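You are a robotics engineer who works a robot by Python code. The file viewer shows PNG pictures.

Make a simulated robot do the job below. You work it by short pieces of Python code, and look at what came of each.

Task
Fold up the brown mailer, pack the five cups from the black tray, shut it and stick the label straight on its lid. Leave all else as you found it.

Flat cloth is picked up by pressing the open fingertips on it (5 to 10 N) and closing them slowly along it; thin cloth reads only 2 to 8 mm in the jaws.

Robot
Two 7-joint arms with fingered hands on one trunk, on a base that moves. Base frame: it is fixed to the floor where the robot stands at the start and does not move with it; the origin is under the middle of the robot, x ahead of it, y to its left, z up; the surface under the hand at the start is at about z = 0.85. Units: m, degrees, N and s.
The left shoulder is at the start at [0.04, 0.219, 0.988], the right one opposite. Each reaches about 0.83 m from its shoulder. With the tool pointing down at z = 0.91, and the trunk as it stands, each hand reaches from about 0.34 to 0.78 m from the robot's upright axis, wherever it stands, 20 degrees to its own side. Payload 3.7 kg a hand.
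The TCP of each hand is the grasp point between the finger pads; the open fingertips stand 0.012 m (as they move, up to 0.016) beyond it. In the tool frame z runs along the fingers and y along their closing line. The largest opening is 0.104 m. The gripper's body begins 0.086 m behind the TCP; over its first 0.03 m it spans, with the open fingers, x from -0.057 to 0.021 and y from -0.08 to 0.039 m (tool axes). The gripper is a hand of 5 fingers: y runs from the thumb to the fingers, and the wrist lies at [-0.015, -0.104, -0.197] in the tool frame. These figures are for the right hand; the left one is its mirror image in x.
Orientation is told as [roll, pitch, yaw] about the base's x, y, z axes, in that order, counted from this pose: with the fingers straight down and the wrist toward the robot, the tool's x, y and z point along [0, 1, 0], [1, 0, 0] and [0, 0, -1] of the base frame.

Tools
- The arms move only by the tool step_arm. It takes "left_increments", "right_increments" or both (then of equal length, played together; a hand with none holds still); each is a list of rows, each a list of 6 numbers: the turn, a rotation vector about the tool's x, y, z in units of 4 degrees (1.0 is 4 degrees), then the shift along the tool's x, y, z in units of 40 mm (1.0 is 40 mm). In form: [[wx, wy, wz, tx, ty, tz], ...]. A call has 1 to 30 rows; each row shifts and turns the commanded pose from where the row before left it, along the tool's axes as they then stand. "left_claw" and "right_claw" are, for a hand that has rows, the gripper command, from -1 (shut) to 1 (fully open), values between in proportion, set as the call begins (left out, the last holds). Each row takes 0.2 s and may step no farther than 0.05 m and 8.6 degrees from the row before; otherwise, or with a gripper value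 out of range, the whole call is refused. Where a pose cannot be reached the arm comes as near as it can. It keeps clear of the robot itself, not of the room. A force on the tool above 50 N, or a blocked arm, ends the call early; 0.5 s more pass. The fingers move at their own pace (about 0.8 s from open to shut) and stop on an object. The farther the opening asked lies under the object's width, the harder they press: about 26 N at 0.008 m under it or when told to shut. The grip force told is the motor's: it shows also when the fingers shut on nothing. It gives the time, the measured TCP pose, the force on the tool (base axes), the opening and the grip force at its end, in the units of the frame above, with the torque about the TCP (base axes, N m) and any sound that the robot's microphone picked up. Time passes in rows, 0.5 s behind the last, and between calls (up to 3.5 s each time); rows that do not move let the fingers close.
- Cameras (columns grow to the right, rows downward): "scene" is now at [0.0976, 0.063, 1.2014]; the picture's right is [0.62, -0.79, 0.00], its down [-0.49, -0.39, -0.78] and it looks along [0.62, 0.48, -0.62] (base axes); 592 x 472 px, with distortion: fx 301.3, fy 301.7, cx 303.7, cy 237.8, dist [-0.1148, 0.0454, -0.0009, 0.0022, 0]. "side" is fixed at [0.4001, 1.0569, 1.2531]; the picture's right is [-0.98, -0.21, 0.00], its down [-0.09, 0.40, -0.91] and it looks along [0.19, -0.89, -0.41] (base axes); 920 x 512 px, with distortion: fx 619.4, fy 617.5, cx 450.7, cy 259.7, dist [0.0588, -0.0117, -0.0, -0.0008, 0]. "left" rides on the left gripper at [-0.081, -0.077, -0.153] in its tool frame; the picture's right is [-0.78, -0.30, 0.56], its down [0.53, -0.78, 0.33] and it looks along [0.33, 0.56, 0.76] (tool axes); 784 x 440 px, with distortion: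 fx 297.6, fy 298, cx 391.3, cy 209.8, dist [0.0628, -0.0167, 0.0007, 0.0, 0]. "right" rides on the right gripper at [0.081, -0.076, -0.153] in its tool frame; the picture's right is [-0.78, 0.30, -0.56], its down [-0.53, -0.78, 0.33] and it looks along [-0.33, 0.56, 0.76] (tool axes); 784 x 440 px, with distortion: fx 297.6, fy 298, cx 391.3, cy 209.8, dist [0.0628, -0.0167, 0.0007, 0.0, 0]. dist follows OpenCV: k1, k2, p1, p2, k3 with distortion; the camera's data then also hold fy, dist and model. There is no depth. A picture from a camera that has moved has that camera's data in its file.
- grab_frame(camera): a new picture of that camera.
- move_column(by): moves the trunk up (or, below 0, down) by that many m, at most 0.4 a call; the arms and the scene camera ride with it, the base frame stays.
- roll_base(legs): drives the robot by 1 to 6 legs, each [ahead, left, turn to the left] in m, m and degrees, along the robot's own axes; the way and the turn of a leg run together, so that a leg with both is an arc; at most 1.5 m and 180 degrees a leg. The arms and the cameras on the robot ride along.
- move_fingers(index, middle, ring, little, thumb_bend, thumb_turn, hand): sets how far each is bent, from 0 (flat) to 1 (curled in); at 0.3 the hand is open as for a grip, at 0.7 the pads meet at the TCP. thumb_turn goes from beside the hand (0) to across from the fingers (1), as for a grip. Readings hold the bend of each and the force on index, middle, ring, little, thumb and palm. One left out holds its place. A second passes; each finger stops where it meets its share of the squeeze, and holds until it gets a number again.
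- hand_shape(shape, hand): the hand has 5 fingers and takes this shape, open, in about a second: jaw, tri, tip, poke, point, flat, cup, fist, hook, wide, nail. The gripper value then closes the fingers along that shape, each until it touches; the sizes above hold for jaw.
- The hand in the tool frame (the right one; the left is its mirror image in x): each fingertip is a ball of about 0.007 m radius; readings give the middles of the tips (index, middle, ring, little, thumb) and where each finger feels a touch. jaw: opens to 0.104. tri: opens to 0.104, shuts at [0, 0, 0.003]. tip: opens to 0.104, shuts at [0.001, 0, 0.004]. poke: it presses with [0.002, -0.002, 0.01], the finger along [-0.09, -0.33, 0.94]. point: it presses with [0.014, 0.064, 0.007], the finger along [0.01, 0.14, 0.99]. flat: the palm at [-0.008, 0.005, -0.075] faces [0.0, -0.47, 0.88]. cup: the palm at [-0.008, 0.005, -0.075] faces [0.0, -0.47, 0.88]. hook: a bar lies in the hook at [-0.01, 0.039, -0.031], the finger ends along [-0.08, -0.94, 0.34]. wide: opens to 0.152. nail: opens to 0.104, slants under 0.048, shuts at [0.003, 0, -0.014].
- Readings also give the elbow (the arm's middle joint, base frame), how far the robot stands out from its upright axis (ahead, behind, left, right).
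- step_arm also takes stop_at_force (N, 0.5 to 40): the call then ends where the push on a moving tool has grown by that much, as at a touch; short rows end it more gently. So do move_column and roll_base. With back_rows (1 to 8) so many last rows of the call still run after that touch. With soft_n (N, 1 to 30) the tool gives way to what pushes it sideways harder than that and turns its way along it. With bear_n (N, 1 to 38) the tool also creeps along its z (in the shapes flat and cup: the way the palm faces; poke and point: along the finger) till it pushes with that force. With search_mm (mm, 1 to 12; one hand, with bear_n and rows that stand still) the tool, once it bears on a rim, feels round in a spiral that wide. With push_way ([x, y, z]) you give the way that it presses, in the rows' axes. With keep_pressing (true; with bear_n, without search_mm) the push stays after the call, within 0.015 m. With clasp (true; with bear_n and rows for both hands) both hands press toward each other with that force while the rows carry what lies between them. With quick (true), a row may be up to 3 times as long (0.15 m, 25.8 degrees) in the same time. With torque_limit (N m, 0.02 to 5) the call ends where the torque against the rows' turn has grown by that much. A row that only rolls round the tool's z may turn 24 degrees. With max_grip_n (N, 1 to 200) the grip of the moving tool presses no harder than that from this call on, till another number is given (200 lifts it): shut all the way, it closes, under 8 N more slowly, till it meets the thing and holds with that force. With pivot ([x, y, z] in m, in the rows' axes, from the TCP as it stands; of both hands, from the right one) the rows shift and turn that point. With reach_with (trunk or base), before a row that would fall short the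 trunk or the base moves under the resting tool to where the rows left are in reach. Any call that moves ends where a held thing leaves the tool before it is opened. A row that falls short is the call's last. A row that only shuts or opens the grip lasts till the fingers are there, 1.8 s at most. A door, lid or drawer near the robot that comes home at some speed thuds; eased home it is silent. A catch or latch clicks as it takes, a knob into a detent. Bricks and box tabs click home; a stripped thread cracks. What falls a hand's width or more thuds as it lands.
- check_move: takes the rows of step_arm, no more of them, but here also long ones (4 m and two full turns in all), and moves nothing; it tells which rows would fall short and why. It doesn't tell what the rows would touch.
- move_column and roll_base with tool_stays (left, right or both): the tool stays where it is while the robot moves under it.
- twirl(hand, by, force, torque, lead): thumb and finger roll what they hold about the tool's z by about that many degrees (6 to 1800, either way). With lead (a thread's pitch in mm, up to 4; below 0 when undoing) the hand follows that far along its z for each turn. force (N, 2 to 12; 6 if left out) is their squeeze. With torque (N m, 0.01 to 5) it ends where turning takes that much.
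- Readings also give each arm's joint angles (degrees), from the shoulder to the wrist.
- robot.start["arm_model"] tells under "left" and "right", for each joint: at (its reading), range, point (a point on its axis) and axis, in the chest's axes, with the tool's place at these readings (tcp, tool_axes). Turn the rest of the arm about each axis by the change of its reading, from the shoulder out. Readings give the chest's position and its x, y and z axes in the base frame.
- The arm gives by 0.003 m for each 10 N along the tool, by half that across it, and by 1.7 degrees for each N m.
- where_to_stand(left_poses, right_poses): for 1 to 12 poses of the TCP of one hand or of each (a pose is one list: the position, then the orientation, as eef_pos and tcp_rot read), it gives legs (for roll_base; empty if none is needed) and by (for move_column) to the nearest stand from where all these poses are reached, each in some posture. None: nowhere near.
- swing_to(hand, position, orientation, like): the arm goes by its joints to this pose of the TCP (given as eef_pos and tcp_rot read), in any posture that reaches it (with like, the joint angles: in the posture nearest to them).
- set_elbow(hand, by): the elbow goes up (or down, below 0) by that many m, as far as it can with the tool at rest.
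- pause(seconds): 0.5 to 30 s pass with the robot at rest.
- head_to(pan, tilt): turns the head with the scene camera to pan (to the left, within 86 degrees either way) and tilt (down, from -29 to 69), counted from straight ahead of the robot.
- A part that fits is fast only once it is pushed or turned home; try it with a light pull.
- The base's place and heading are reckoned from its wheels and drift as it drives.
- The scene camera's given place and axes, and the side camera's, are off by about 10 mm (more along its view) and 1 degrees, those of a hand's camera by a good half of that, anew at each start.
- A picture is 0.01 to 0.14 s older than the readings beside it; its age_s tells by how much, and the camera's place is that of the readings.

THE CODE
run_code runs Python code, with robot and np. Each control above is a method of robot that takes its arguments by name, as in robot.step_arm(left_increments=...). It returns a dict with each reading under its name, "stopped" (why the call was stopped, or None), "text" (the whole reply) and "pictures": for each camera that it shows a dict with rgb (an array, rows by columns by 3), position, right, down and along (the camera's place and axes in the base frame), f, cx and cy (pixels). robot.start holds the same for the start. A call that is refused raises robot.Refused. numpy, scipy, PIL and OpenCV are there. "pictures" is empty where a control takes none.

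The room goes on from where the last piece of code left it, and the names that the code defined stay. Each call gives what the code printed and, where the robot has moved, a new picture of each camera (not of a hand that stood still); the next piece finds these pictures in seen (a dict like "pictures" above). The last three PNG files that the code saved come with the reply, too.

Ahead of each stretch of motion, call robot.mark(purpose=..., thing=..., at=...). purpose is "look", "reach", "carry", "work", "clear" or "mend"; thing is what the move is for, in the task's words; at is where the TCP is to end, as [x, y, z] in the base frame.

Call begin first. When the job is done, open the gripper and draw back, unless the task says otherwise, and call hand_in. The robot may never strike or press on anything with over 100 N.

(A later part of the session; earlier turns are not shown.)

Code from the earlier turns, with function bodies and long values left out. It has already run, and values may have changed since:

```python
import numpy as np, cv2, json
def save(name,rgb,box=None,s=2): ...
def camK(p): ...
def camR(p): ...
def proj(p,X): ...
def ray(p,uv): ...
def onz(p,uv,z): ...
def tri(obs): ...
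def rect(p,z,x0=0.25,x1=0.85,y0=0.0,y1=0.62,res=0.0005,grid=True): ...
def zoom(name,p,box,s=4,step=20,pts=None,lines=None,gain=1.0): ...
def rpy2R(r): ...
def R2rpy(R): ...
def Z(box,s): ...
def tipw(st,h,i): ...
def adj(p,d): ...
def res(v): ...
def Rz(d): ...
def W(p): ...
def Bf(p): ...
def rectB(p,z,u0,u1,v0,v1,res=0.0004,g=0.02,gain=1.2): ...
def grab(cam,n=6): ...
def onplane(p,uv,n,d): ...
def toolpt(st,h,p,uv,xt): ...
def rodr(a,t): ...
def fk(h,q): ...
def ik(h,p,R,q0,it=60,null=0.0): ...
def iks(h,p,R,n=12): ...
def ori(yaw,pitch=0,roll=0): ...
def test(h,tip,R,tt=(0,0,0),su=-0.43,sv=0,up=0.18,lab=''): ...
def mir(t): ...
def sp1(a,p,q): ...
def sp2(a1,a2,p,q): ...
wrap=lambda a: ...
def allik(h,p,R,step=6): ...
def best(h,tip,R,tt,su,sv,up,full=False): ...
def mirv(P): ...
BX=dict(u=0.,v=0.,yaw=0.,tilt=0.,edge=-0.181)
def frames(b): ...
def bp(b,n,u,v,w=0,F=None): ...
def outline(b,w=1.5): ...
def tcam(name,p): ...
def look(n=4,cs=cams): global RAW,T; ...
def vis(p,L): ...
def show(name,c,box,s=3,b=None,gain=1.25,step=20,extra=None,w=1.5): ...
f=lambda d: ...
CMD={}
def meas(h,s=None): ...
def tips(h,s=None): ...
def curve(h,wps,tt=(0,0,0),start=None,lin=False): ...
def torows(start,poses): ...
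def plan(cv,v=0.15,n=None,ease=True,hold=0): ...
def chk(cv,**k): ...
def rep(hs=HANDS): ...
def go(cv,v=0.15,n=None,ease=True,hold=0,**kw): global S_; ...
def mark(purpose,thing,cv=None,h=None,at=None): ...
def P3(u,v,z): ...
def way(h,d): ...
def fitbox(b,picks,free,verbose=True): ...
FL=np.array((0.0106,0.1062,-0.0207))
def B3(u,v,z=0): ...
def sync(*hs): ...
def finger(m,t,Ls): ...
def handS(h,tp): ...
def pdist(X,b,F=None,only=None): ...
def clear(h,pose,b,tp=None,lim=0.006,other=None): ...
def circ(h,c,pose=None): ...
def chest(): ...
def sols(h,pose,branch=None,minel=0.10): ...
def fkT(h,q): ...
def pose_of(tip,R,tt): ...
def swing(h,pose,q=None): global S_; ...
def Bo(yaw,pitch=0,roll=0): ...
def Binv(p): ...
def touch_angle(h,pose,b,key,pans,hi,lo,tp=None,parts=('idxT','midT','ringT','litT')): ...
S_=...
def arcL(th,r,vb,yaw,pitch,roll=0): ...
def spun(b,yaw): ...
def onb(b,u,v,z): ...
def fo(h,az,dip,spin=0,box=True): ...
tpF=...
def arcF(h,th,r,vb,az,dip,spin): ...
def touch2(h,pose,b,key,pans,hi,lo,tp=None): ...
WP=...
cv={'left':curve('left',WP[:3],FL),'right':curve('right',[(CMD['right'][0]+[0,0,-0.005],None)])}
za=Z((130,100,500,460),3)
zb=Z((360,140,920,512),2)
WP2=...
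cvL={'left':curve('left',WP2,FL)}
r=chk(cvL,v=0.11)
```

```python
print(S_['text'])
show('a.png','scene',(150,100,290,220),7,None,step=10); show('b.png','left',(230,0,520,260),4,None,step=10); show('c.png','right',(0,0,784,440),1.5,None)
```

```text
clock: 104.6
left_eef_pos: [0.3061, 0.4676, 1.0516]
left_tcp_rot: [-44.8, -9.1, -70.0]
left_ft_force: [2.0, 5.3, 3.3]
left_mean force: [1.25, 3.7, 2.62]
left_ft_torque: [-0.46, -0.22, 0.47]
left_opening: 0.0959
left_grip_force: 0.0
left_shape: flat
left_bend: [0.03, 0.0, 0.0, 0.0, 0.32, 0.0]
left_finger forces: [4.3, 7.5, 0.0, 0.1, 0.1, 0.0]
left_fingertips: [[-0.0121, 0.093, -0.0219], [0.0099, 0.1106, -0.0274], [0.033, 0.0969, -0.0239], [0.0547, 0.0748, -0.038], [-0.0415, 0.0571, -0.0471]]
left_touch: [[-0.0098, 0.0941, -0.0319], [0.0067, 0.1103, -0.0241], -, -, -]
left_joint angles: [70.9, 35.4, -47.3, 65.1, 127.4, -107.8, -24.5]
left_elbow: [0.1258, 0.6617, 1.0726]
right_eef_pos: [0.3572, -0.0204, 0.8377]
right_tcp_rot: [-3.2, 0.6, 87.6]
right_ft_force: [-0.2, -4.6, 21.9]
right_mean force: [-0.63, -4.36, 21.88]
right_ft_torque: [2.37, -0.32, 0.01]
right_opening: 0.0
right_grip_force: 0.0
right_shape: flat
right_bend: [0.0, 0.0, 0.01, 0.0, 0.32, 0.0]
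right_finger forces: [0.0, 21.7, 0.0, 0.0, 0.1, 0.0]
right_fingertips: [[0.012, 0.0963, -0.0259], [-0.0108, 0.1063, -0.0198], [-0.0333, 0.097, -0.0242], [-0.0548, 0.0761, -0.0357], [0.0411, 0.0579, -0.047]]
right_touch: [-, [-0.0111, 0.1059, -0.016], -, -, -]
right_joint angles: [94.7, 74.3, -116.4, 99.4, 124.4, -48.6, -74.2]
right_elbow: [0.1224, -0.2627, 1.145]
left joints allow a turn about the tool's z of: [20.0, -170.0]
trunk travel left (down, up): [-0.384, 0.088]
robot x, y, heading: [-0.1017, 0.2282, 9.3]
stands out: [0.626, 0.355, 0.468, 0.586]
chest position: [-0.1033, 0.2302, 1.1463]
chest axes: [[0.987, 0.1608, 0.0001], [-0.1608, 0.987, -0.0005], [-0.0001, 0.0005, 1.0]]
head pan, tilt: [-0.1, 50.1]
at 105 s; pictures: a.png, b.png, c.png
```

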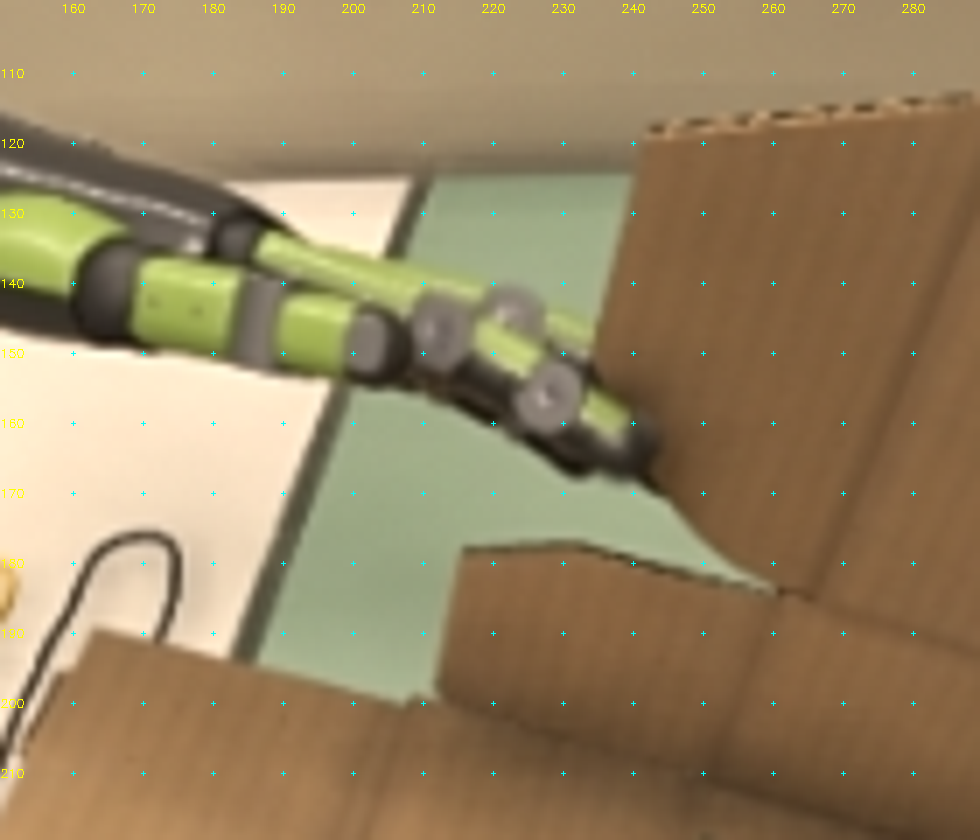

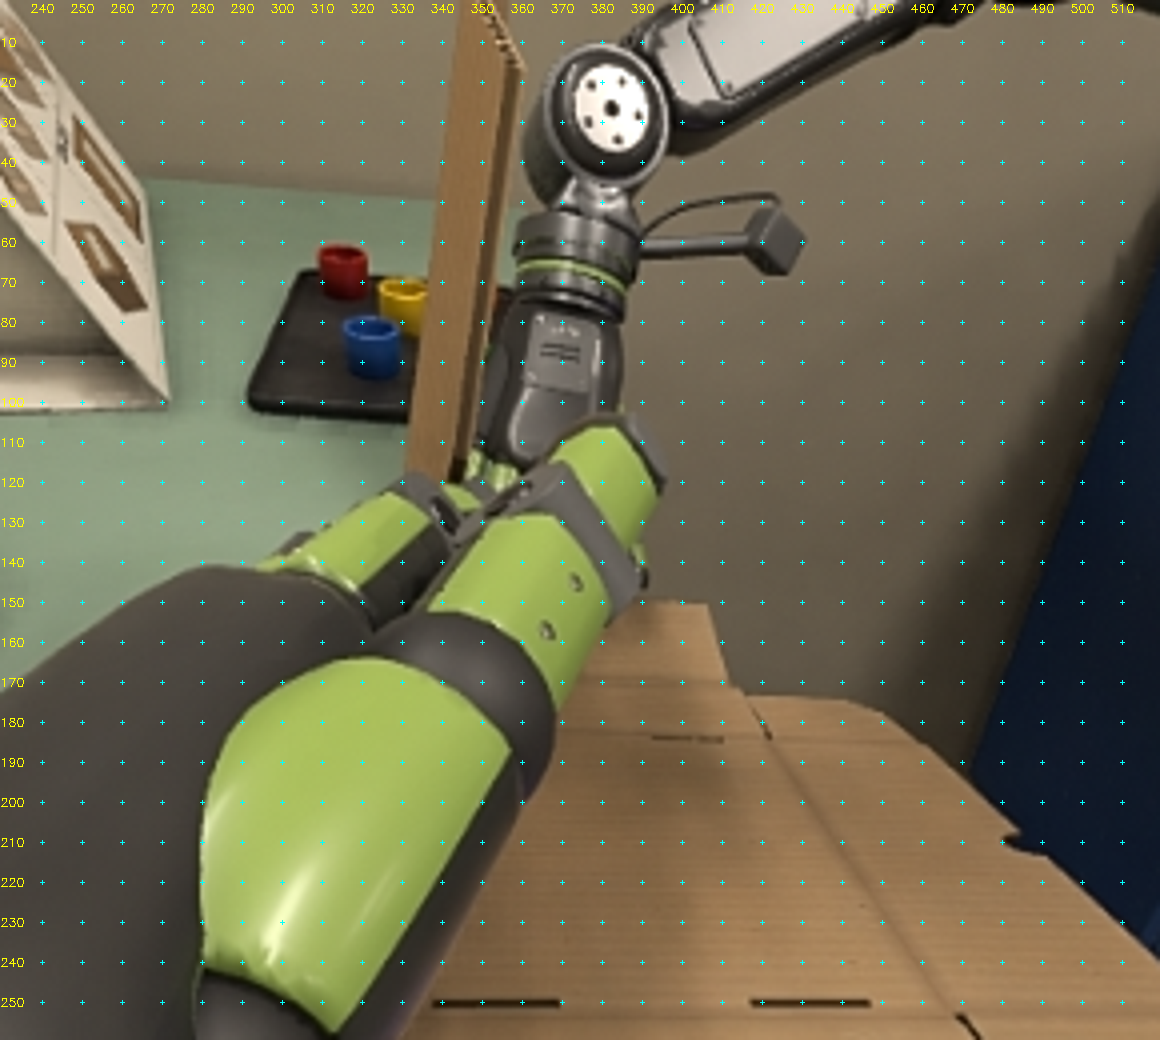

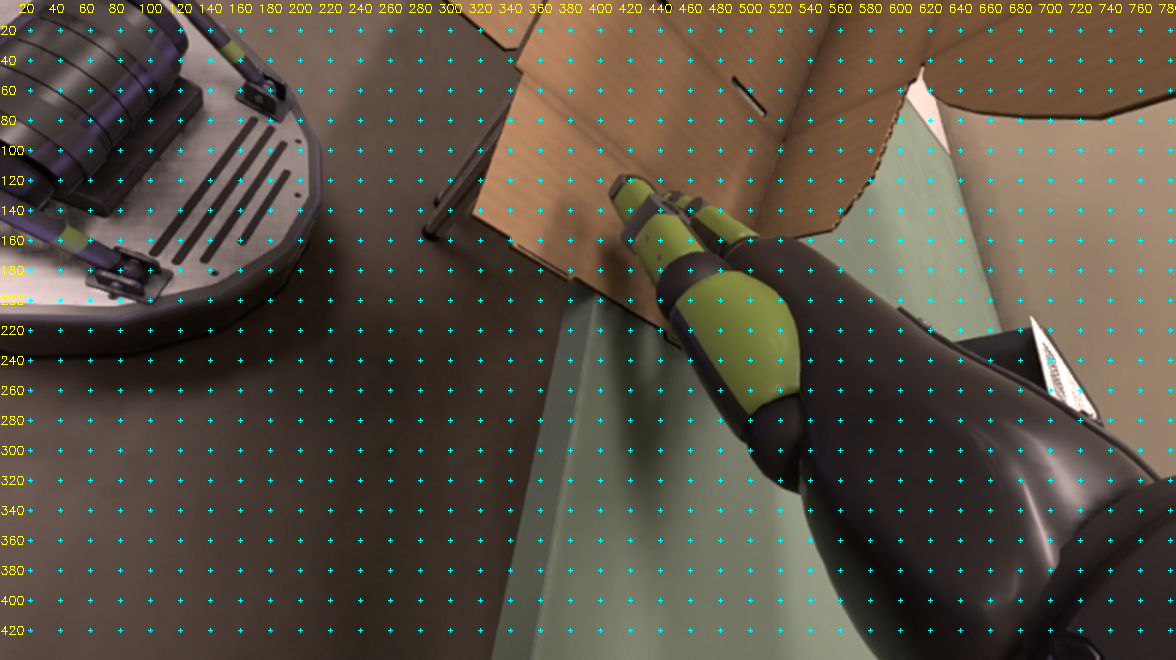

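```python
_fr=frames
def frames(b):
    F=_fr(b)
    if b.get('roll'):
        R,t=F['base']; Rr=rodr(R[:,0],np.radians(b['roll'])); c=t+R@np.array([0,b.get('rv',-0.198),0])
        F={n:(Rr@Rn,c+Rr@(tn-c)) for n,(Rn,tn) in F.items()}
    return F
za=Z((130,60,500,420),3)
b4=dict(BX,roll=18,topR=9,inR=9,back=95,duL=10)
fitbox(b4,[('scene','inL',71.3,272.6,0,za(99,391)),('scene','inR',-71.3,-272.6,0,za(971,780)),('scene','front',-139,0,0,za(536,838)),
 ('scene','duL',272,175,0,za(337,176)),('scene','duR',272,-175,0,za(984,397)),('scene','outL',-78,120.7,0,za(317,676)),('scene','outR',-78,-120.7,0,za(737,767)),('scene','lid',151,111,0,za(392,373)),('scene','beL',132.3,191,0,za(259,355)),
 ('scene','lid',302,-111,0,za(922,318))],['u','v','yaw','roll','back','duL','lid'])
show('a.png','scene',(130,60,500,420),3,b4); show('b.png','left',(0,0,784,440),1.5,b4)
F=frames(b4); R,t=F['duL']; print(np.round((tips('left')-t)@R*1e3,1))
p,Rt=meas('left'); print([np.round((p+Rt@np.array(x)-t)@R*1e3,1) for x in [[-0.0098,0.0941,-0.0319],[0.0067,0.1103,-0.0241]]])
```

```text
{'u': -0.1559, 'v': -0.0302, 'yaw': -2.459, 'roll': 20.0773, 'back': 91.0457, 'duL': 11.9298, 'lid': 8.0328} [ 0.4  0.2 -0.9  0.5  0.5 -0.4 -3.1 -0.   0.2 -0.9 -1.4  0.1  0.5 -0.2
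  4.5 -0.2 -1.   0.   1.7 -0. ]
[[207.  163.8  16.7]
 [200.  143.3  -2.1]
 [174.5 147.4 -10.2]
 [154.4 165.3 -31. ]
 [225.7 213.2  16.6]]
[array([210.2, 165.5,   7.1]), array([200.9, 143.4,   2.4])]
at 105 s; pictures: a.png, b.png
```

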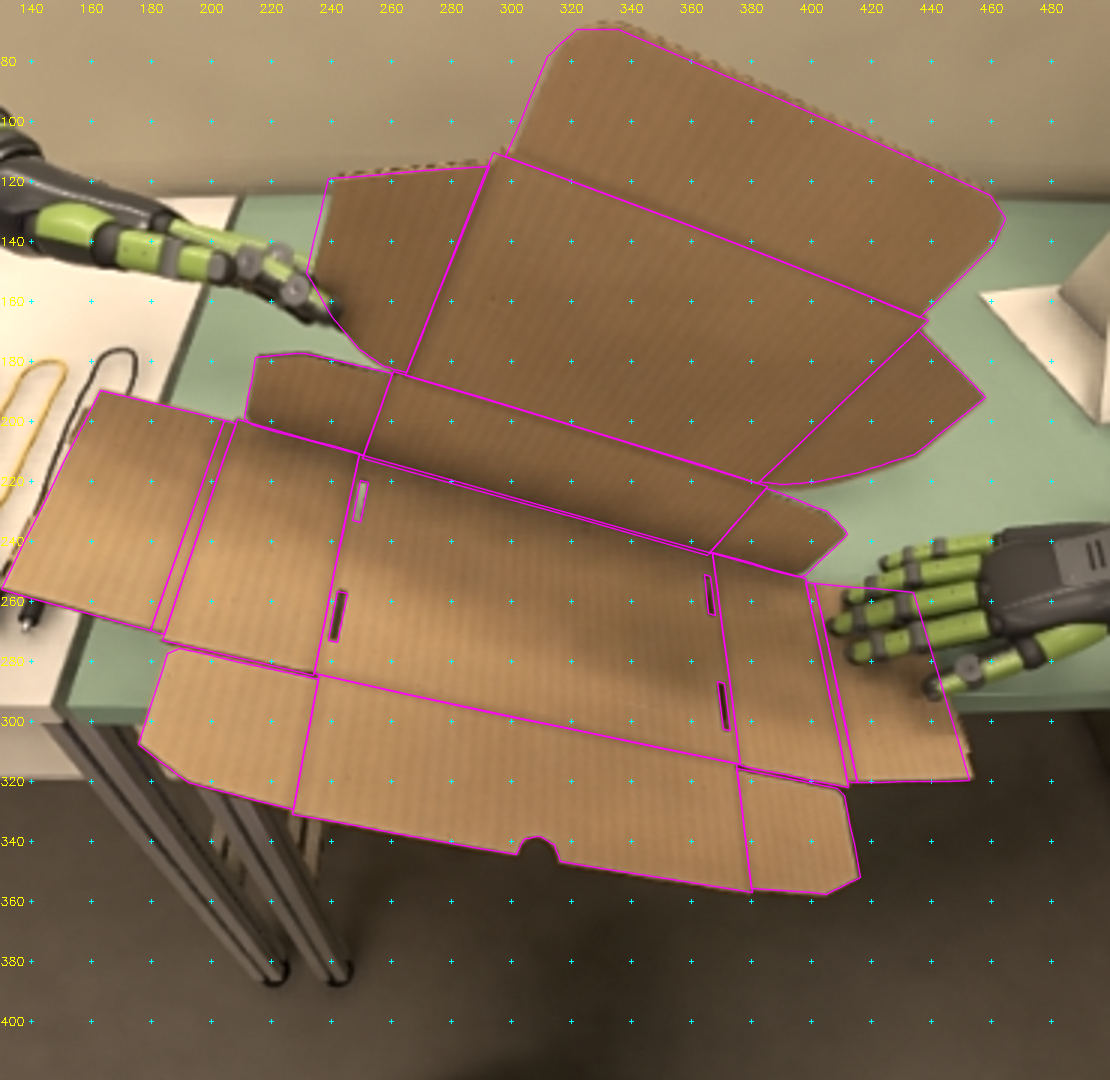

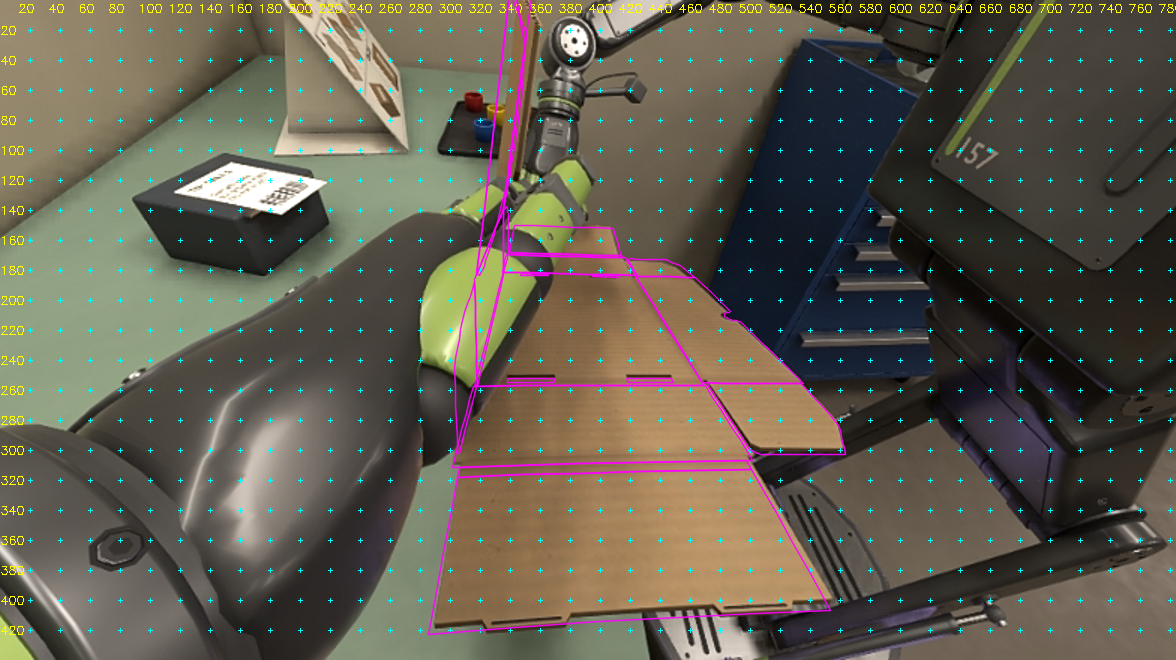

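```python
BX.update(u=b4['u'],v=b4['v'],yaw=b4['yaw'])
def onflap(b,u,v,w): return bp(b,'duL',u,v,w)
m0=(CMD['left'][0]+CMD['left'][1]@FL-F['duL'][1])@F['duL'][0]*1e3; print(m0)
def st(roll,back,lid): return dict(b4,roll=roll,topR=roll/2,inR=roll/2,back=back,lid=lid)
WP3=[(onflap(st(10,90,7),m0[0],m0[1]+2,m0[2]-2),fo('left',-104,14,42)),(onflap(st(0,84,5),m0[0],m0[1]+4,-4),fo('left',-100,10,34)),
 (onflap(st(0,60,2),208,152,-9),fo('left',-90,12,22)),(onflap(st(0,36,0),218,158,-11),fo('left',-78,14,10)),(onflap(st(0,33,0),222,200,-16),fo('left',-73,16,4))]
cvL={'left':curve('left',WP3,FL)}; r=chk(cvL,v=0.1)
for q,R in WP3: print(np.round(Binv(q)))
```

```text
[192.01257189 139.9800731    5.48914208]
rows 15 every row is in reach
left fingertips at the last pose, as now bent (base frame): [[0.462, 0.513, 0.928], [0.487, 0.508, 0.937], [0.503, 0.529, 0.93], [0.512, 0.561, 0.931], [0.418, 0.54, 0.939]]
[ 63. 116. 172.]
[ 83. 144. 116.]
[141. 153. 115.]
[192. 159.  83.]
[197. 201.  82.]
at 105 s; pictures: scene, side
```

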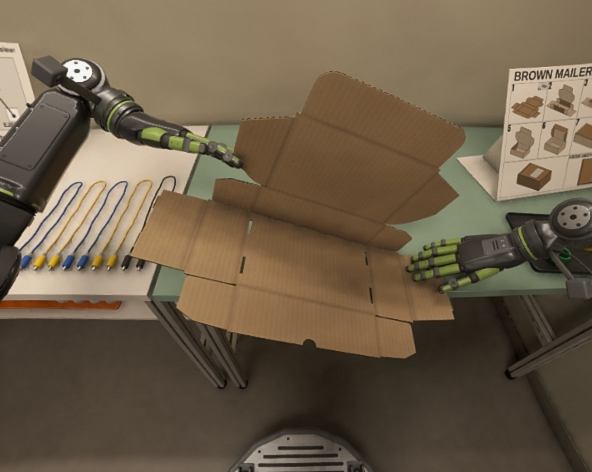

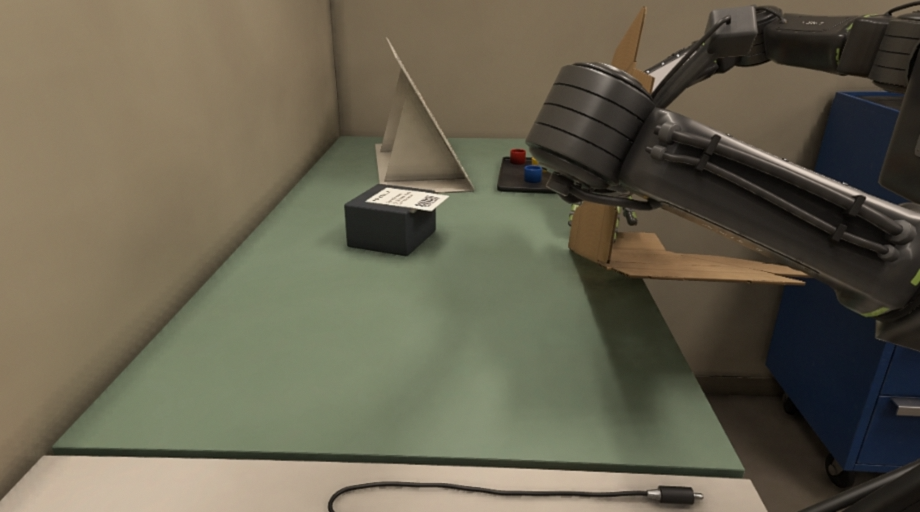

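```python
cvL={'left':curve('left',WP3[:2],FL)}
mark('mend','brown mailer',cvL); go(cvL,v=0.09,hold=2)
print(S_['left_mean force'],S_['left_touch'])
b5=st(0,84,5)
look(4); show('a.png','scene',(130,60,500,420),3,b5); show('b.png','left',(0,0,784,440),1.5,b5)
```

```text
t 107.9 stopped: None {}
  left tcp [-103.6  199.9   63.9] err [ 1.1  1.4 -0.7] 0.3deg F [ 0.7  0.8 -0.3] ff [0.0, 0.0, 0.7, 0.0, 0.0, 0.0] open 0.0001 q [60, 34, -45, 44, 122, -108, -62] elb z 0.18
  right tcp [-158.6 -342.4  -12.2] err [ 2.8  3.4 10.5] 4.4deg F [-0.3 -3.3 20.9] ff [0.2, 20.8, 0.0, 0.0, 0.1, 0.0] open 0.0 q [95, 74, -116, 99, 124, -49, -74] elb z 0.30
[0.47, 1.02, -0.51] [None, None, [0.0284, 0.0994, -0.0233], None, None]
at 108 s; pictures: scene, left, side, a.png, b.png
```

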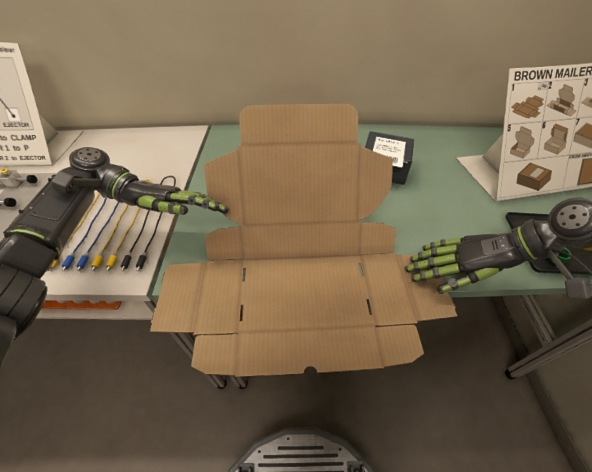

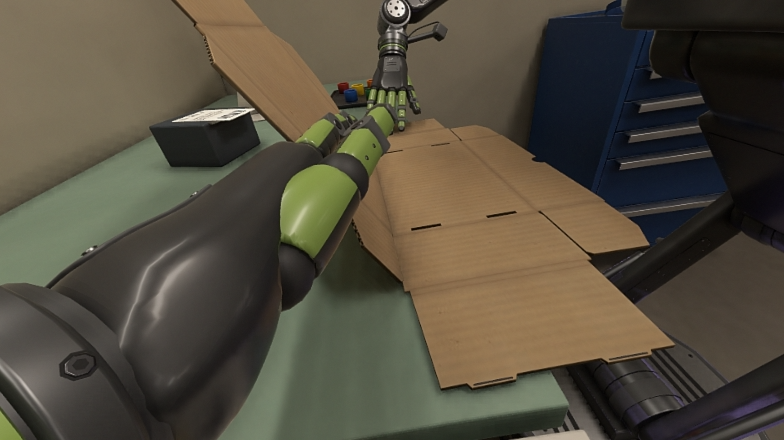

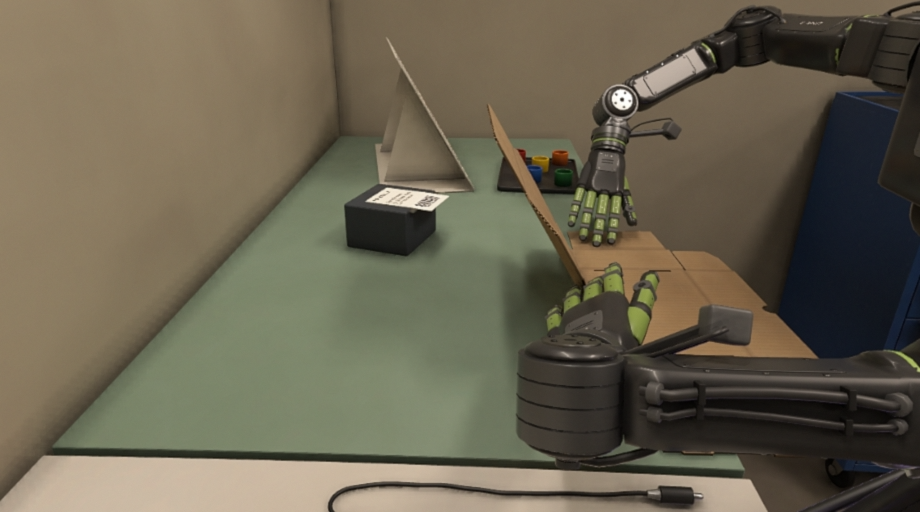

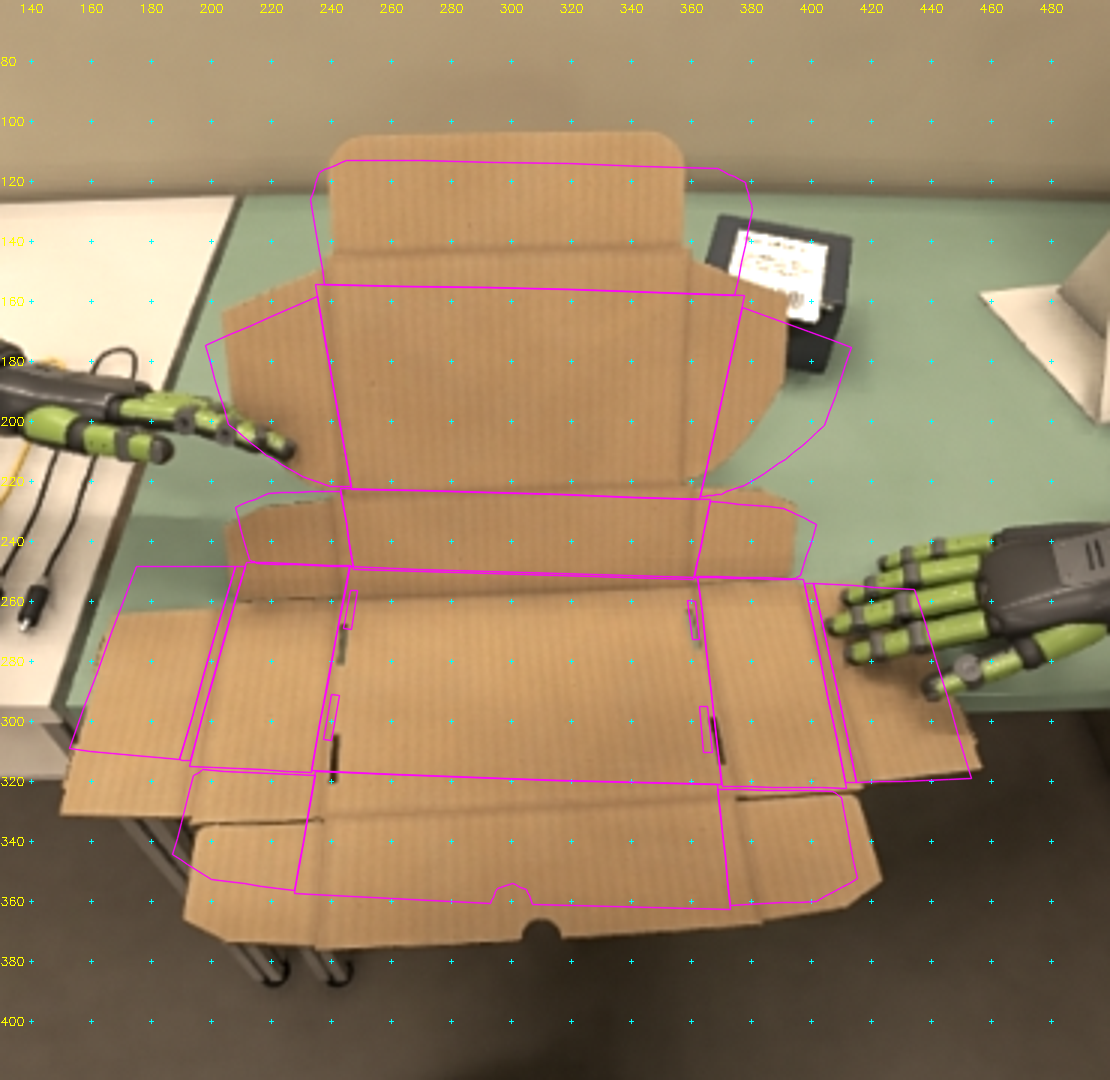

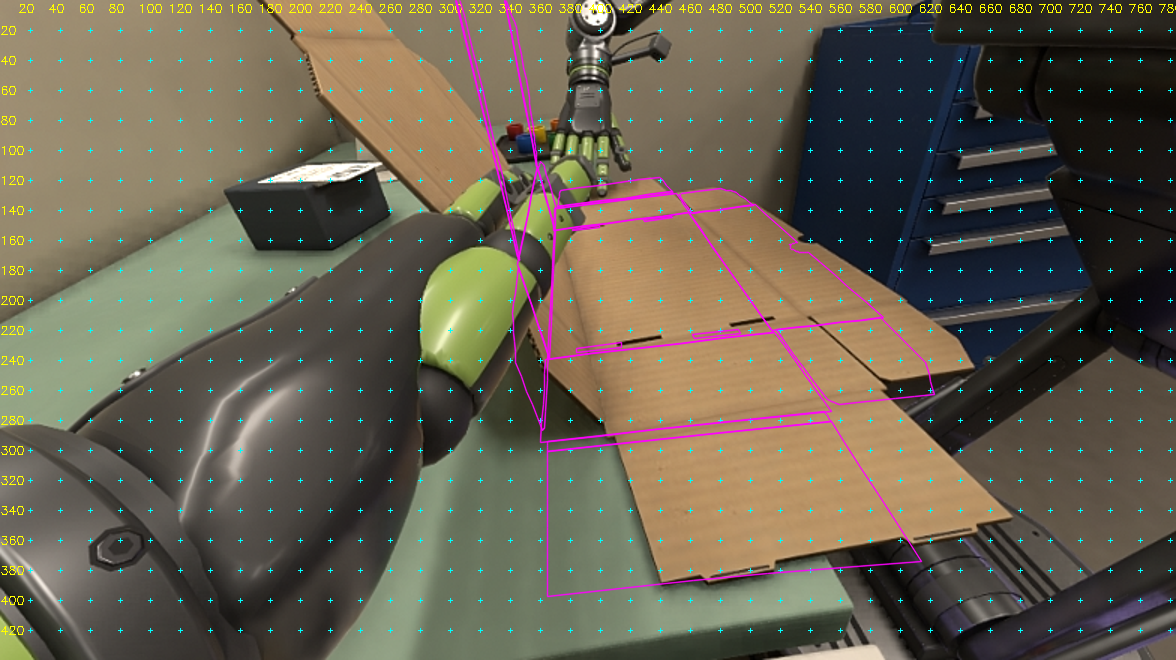

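```python
za=Z((130,60,500,420),3)
BX.update(spun(BX,2.5)); BX.update(back=57,lid=2,duL=12,roll=0,topR=0,inR=0)
fitbox(BX,[('scene','inL',-71.3,272.6,0,za(60,814)),('scene','inL',71.3,272.6,0,za(117,611)),('scene','inR',-71.3,-272.6,0,za(982,768)),('scene','front',-139,0,0,za(541,918)),
 ('scene','duL',272,175,0,za(222,313)),('scene','duR',272,-175,0,za(787,298)),('scene','lid',302,111,0,za(328,255)),('scene','beL',132.3,191,0,za(226,523)),('left','duL',272,175,0,(308/1.5,55/1.5))],['u','v','yaw','back','duL','lid'])
show('a.png','scene',(130,60,500,420),3,BX); show('b.png','left',(0,0,784,440),1.5,BX,extra=circ('left','left'))
def inflap(h,pose,b,pan='duL',tp=None):
    R,t=frames(b)[pan]; return np.round((pose[0]+np.array(tp if tp is not None else tpF[h])@pose[1].T-t)@R*1e3).astype(int).tolist()
print(inflap('left',meas('left'),BX)); print(np.round(Binv(tips('right'))))
```

```text
{'u': -0.1716, 'v': -0.0317, 'yaw': 2.268, 'back': 65.3963, 'duL': 29.8952, 'lid': -13.7278} [ 1.  -1.8 -0.1 -0.1 -1.3  0.2 -1.6 -1.8  2.5 -3.  -1.1 -1.3  0.4 -0.2
 -0.8  1.1  6.7 14.6]
[[186, 170, 21], [190, 149, 9], [191, 143, -15], [197, 151, -48], [191, 223, 17]]
[[  10. -214.   11.]
 [  33. -208.    8.]
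 [  54. -224.   13.]
 [  70. -248.   25.]
 [ -28. -244.   32.]]
at 108 s; pictures: a.png, b.png
```

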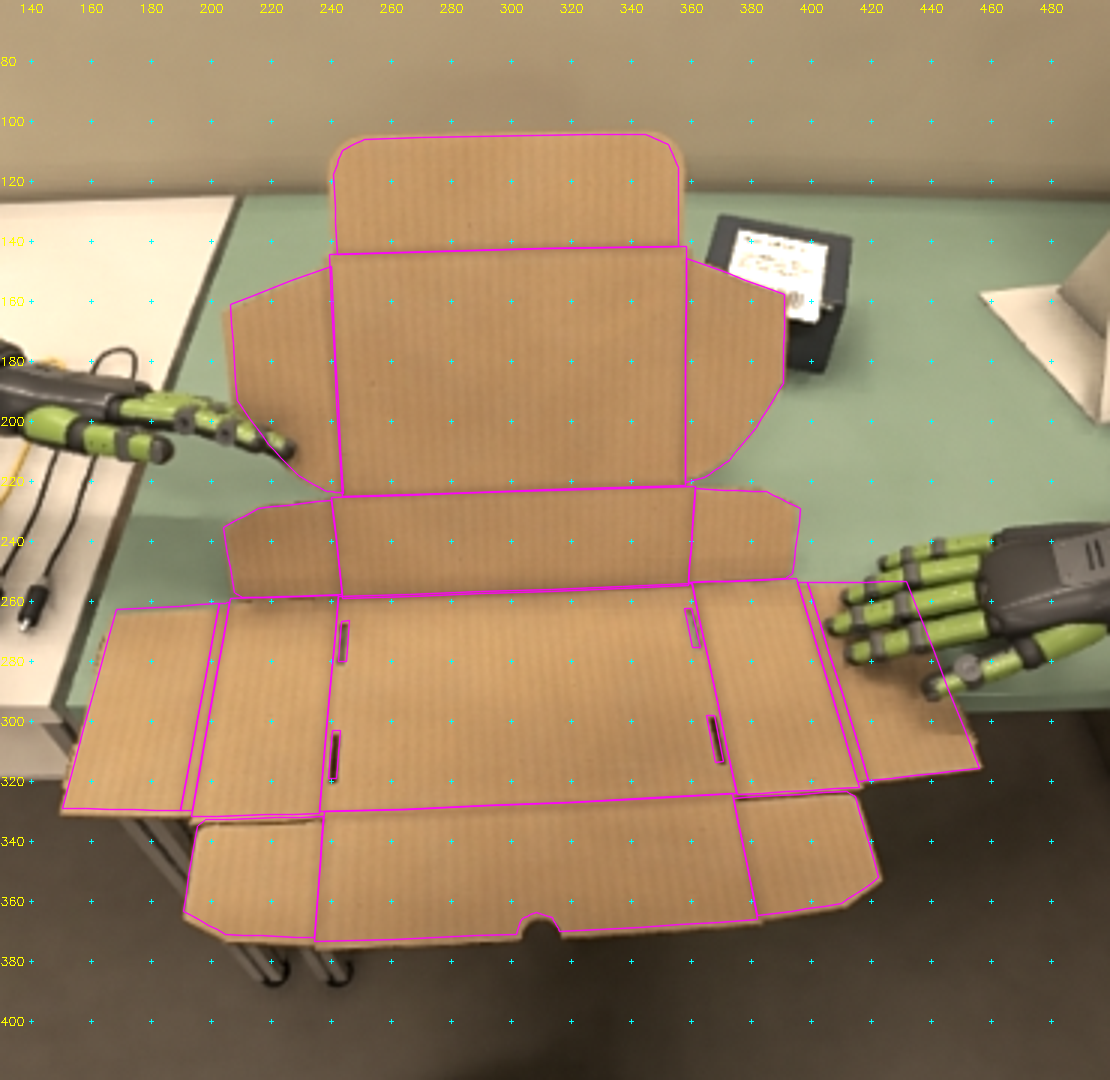

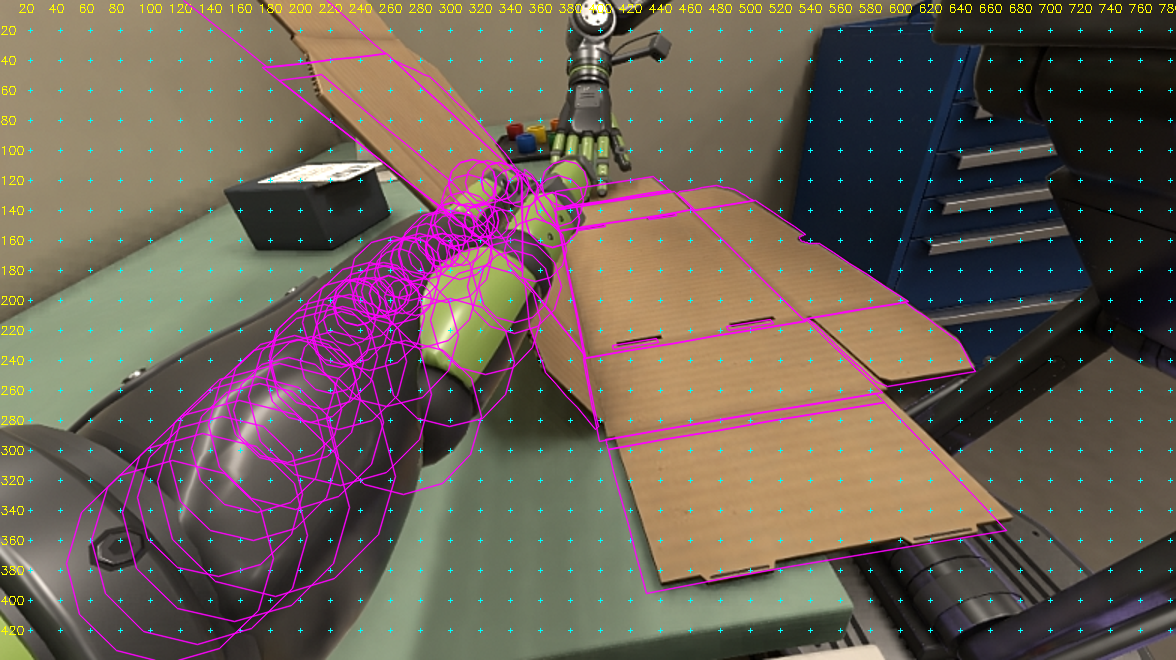

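```python
BX.update(back=57,lid=1,duL=12)
fitbox(BX,[('scene','inL',-71.3,272.6,0,za(60,814)),('scene','inL',71.3,272.6,0,za(117,611)),('scene','inR',-71.3,-272.6,0,za(982,768)),('scene','front',-139,0,0,za(541,918)),
 ('scene','duL',272,175,0,za(222,313)),('scene','duR',272,-175,0,za(787,298)),('scene','beL',132.3,191,0,za(226,523)),('left','duL',272,175,0,(318/1.5,92/1.5)),('left','inL',71.3,272.6,0,(662/1.5,582/1.5)),('left','inL',-71.3,272.6,0,(1011/1.5,519/1.5))],['u','v','yaw','back','duL'])
show('a.png','side',(420,80,820,400),3,BX); show('b.png','left',(0,0,784,440),1.5,BX)
print(inflap('left',meas('left'),BX))
```

```text
{'u': -0.1743, 'v': -0.0346, 'yaw': 2.9723, 'back': 57.2151, 'duL': 19.1673} [ 2.2  1.5  0.1  2.4  0.5 -0.2  1.3 -0.2  0.9 -0.3 -0.2 -1.7  0.5  1.7
  1.8  2.9 -1.4  2.8 -0.1  0.8]
[[194, 168, 33], [195, 148, 17], [193, 147, -7], [196, 161, -38], [201, 220, 38]]
at 108 s; pictures: a.png, b.png
```

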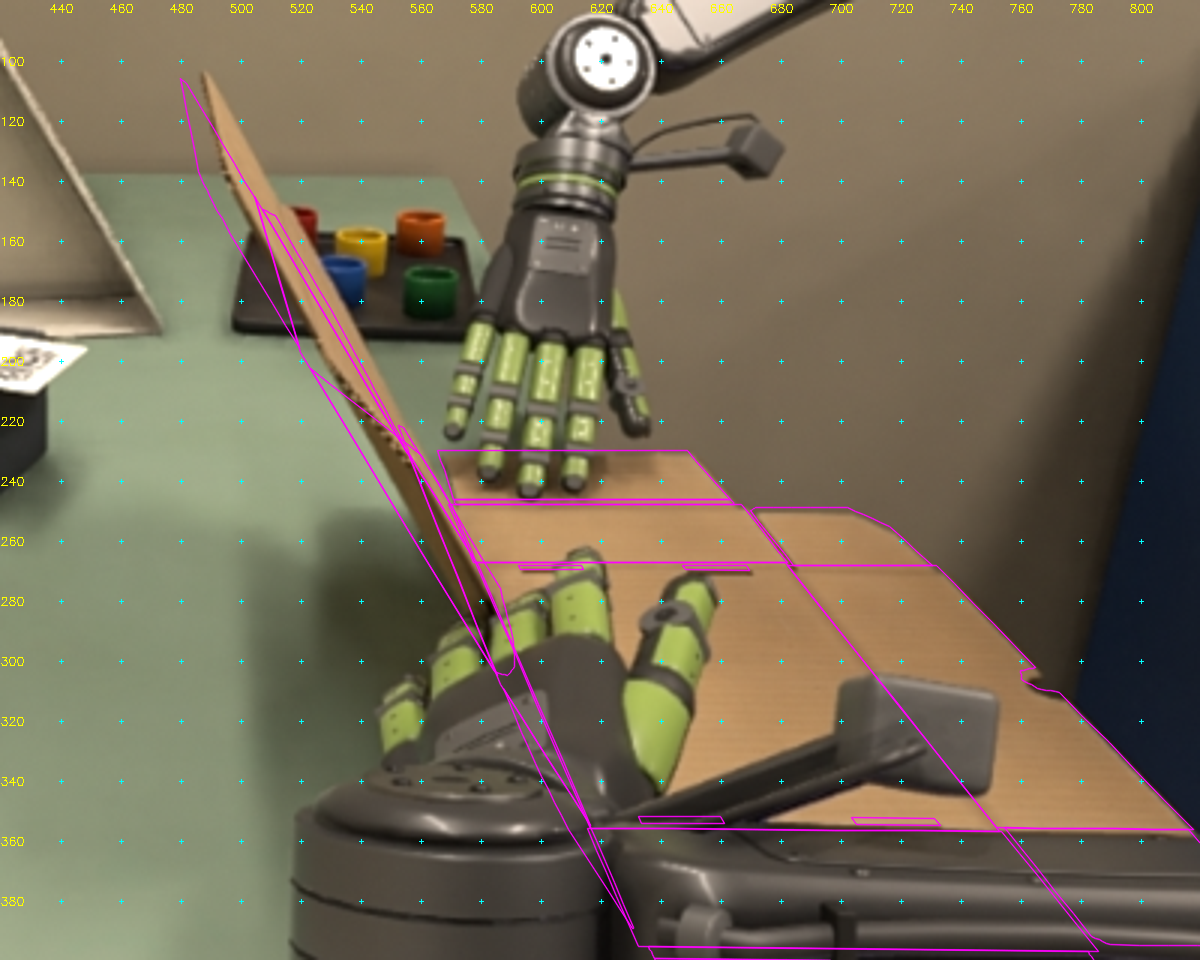

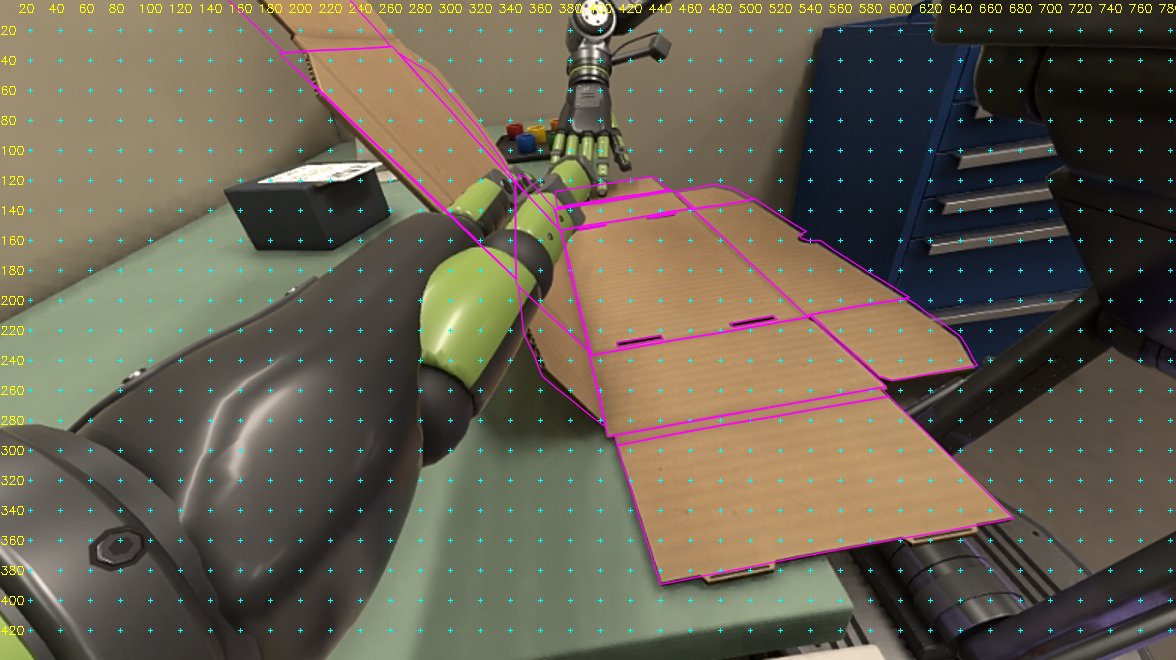

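```python
BX.update(u=-0.1748,v=-0.033,yaw=2.7,back=58,lid=1.5,duL=13)
def at(h,i,b,pan,uvw,R): 
    "waypoint (for the flat middle tip) that puts fingertip i at panel coordinates uvw"
    return (bp(b,pan,*uvw)+R@(tpF[h][1]-tpF[h][i]),R)
sb=lambda th,du=12,lid=0:dict(BX,back=th,duL=du,lid=lid)
WA=[at('left',2,sb(46),'duL',(198,150,-8),fo('left',-90,12,26)),at('left',2,sb(34),'duL',(208,156,-9),fo('left',-80,13,16)),at('left',2,sb(34),'duL',(225,206,-14),fo('left',-73,14,6)),
    at('left',0,sb(33),'duL',(232,196,-24),fo('left',-70,15,-4))]
WB=[at('left',0,sb(33),'duL',(238,138,-24),fo('left',-72,15,-4)),at('left',0,sb(47),'duL',(242,135,-13),fo('left',-80,15,0)),at('left',0,sb(61),'duL',(256,131,-10),fo('left',-90,16,8)),
    at('left',0,sb(76,12,2),'lid',(280,114,-9),fo('left',-100,18,28)),at('left',0,sb(90,12,4),'lid',(303,92,-9),fo('left',-106,20,44)),at('left',0,sb(104,12,5),'lid',(312,86,-9),fo('left',-108,20,48))]
WC=[at('left',0,sb(124,12,5),'lid',(300,84,-9),fo('left',-108,24,40)),at('left',0,sb(148,12,4),'lid',(255,74,-9),fo('left',-102,28,18)),at('left',0,sb(172,12,3),'lid',(205,66,-9),fo('left',-95,32,0))]
cvA={'left':curve('left',WA,FL)}; chk(cvA,v=0.1)
for s in np.linspace(0.5,1,6):
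    pose=cvA['left'][0](s); print(round(s,2),inflap('left',pose,sb(35)),clear('left',pose,sb(35),tp=tpF['left'],lim=0.008))
cvB={'left':curve('left',WB+WC,FL,start=cvA['left'][0](1))}
for s in np.linspace(0.0,0.7,22):
    pose=cvB['left'][0](s); q=Binv(pose[0]+pose[1]@FL)
    th=np.degrees(np.arctan2(q[2]-1.5,q[0]-77.3)); t2=touch2('left',pose,sb(35),'back',['back','lid','tuck','duL','beL'],min(round(th)+45,190),35,tpF['left']) if s>0.1 else None
    b=sb(t2[0] if t2 else 35); f=inflap('left',pose,b)
    print(round(s,2),t2,'idx',f[0],'thb',f[4],{k:v for k,v in clear('left',pose,b,tp=tpF['left'],lim=0.01).items()})
cvAll={'left':curve('left',WA+WB+WC,FL)}; chk(cvAll,v=0.4)
```

```text
rows 11 every row is in reach
left fingertips at the last pose, as now bent (base frame): [[0.461, 0.521, 0.934], [0.486, 0.523, 0.929], [0.501, 0.542, 0.935], [0.506, 0.576, 0.939], [0.414, 0.546, 0.933]]
0.5 [[179, 152, 24], [197, 145, 8], [208, 155, -11], [218, 183, -28], [157, 196, 45]] {'mid/duL': 4, 'midT/duL': -1, 'ring/duL': -4, 'ringT/duL': -4}
0.6 [[184, 169, 20], [203, 163, 5], [215, 175, -13], [226, 203, -29], [159, 211, 41]] {'mid/duL': 5, 'midT/duL': -4, 'ring/duL': 8, 'ringT/duL': 3}
0.7 [[190, 194, 16], [210, 188, 1], [223, 201, -15], [234, 230, -29], [162, 234, 37]] {'midT/duL': 5}
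0.8 [[197, 199, 8], [218, 194, -6], [232, 208, -21], [243, 238, -33], [168, 239, 28]] {}
0.9 [[212, 199, -8], [234, 195, -20], [248, 209, -34], [260, 238, -45], [182, 238, 12]] {}
1.0 [[232, 195, -29], [254, 191, -40], [269, 205, -53], [282, 235, -63], [200, 233, -10]] {}
0.0 None idx [232, 195, -29] thb [200, 233, -10] {}
0.03 None idx [236, 168, -32] thb [204, 207, -14] {}
0.07 None idx [237, 148, -31] thb [206, 187, -13] {'idx/duL': 9}
0.1 None idx [237, 137, -29] thb [206, 177, -12] {'idx/duL': 3, 'thbT/duL': 3}
0.13 (39.0, 'thbT', 'duL', [210, 176, -9]) idx [237, 134, -28] thb [210, 176, -9] {'idx/duL': 3, 'thbT/duL': 0}
0.17 (49.0, 'thbT', 'duL', [218, 176, -9]) idx [238, 132, -31] thb [218, 176, -9] {'idx/duL': 9, 'thbT/duL': -1}
0.2 (56.0, 'thbT', 'duL', [228, 177, -7]) idx [242, 131, -30] thb [228, 177, -7] {'thbT/duL': -2}
0.23 (63.0, 'thbT', 'duL', [242, 177, -9]) idx [249, 129, -31] thb [242, 177, -9] {'thbT/duL': -1}
0.27 (68.0, 'thbT', 'duL', [254, 176, -9]) idx [255, 126, -29] thb [254, 176, -9] {'thbT/duL': -1}
0.3 (72.0, 'thbT', 'duL', [266, 172, -8]) idx [262, 122, -27] thb [266, 172, -8] {'thbT/duL': -2}
0.33 (75.0, 'thbT', 'duL', [278, 168, -7]) idx [268, 118, -24] thb [278, 168, -7] {'thbT/duL': -3}
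0.37 (74.0, 'idxT', 'duL', [276, 116, -8]) idx [276, 116, -8] thb [288, 166, 8] {'idxT/lid': 1, 'idx/duL': 3, 'idxT/duL': -1, 'thb/duL': 8, 'thbT/duL': 4}
0.4 (78.0, 'idxT', 'lid', [282, 112, -7]) idx [282, 111, -7] thb [299, 159, 7] {'idx/lid': 8, 'idxT/lid': -2, 'idx/duL': 4, 'idxT/duL': -2}
0.43 (83.0, 'idxT', 'lid', [290, 105, -9]) idx [290, 103, -7] thb [312, 151, 4] {'idx/lid': 6, 'idxT/lid': 0, 'idx/tuck': 9, 'idxT/tuck': 5, 'idx/duL': 8, 'idxT/duL': 2}
0.47 (87.0, 'idxT', 'lid', [298, 98, -6]) idx [298, 97, -3] thb [324, 143, 5] {'idx/lid': 5, 'idxT/lid': -3, 'idx/tuck': 4, 'idxT/tuck': -2, 'idx/duL': 10, 'idxT/duL': 5}
0.5 (92.0, 'idxT', 'lid', [303, 92, -8]) idx [303, 91, -4] thb [332, 136, -1] {'idxT/lid': -1, 'idx/tuck': 7, 'idxT/tuck': -1}
0.53 (96.0, 'idxT', 'lid', [304, 90, -5]) idx [304, 89, -1] thb [335, 133, 0] {'idx/lid': 9, 'idxT/lid': -3, 'idx/tuck': 6, 'idxT/tuck': -4}
0.57 (101.0, 'idxT', 'lid', [307, 88, -6]) idx [307, 87, -1] thb [339, 130, -4] {'idxT/lid': -1, 'idx/tuck': 7, 'idxT/tuck': -3}
0.6 (106.0, 'idxT', 'tuck', [311, 86, -7]) idx [311, 85, -2] thb [343, 127, -8] {'idxT/lid': 3, 'idx/tuck': 9, 'idxT/tuck': -2}
0.63 (111.0, 'idxT', 'tuck', [313, 86, -9]) idx [313, 84, -3] thb [346, 125, -12] {'idxT/lid': 5, 'idxT/tuck': 0}
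0.67 (116.0, 'idxT', 'tuck', [312, 85, -7]) idx [312, 84, -2] thb [344, 125, -13] {'idxT/lid': 3, 'midT/lid': 7, 'idxT/tuck': -2}
0.7 (121.0, 'idxT', 'lid', [307, 85, -5]) idx [307, 85, 0] thb [340, 125, -13] {'idxT/lid': -1, 'midT/lid': 4, 'idx/tuck': 9, 'idxT/tuck': -4}
rows 33 every row is in reach
left fingertips at the last pose, as now bent (base frame): [[0.213, 0.338, 0.923], [0.234, 0.333, 0.909], [0.257, 0.344, 0.912], [0.277, 0.371, 0.917], [0.182, 0.378, 0.94]]
at 108 s; pictures: scene, side
```

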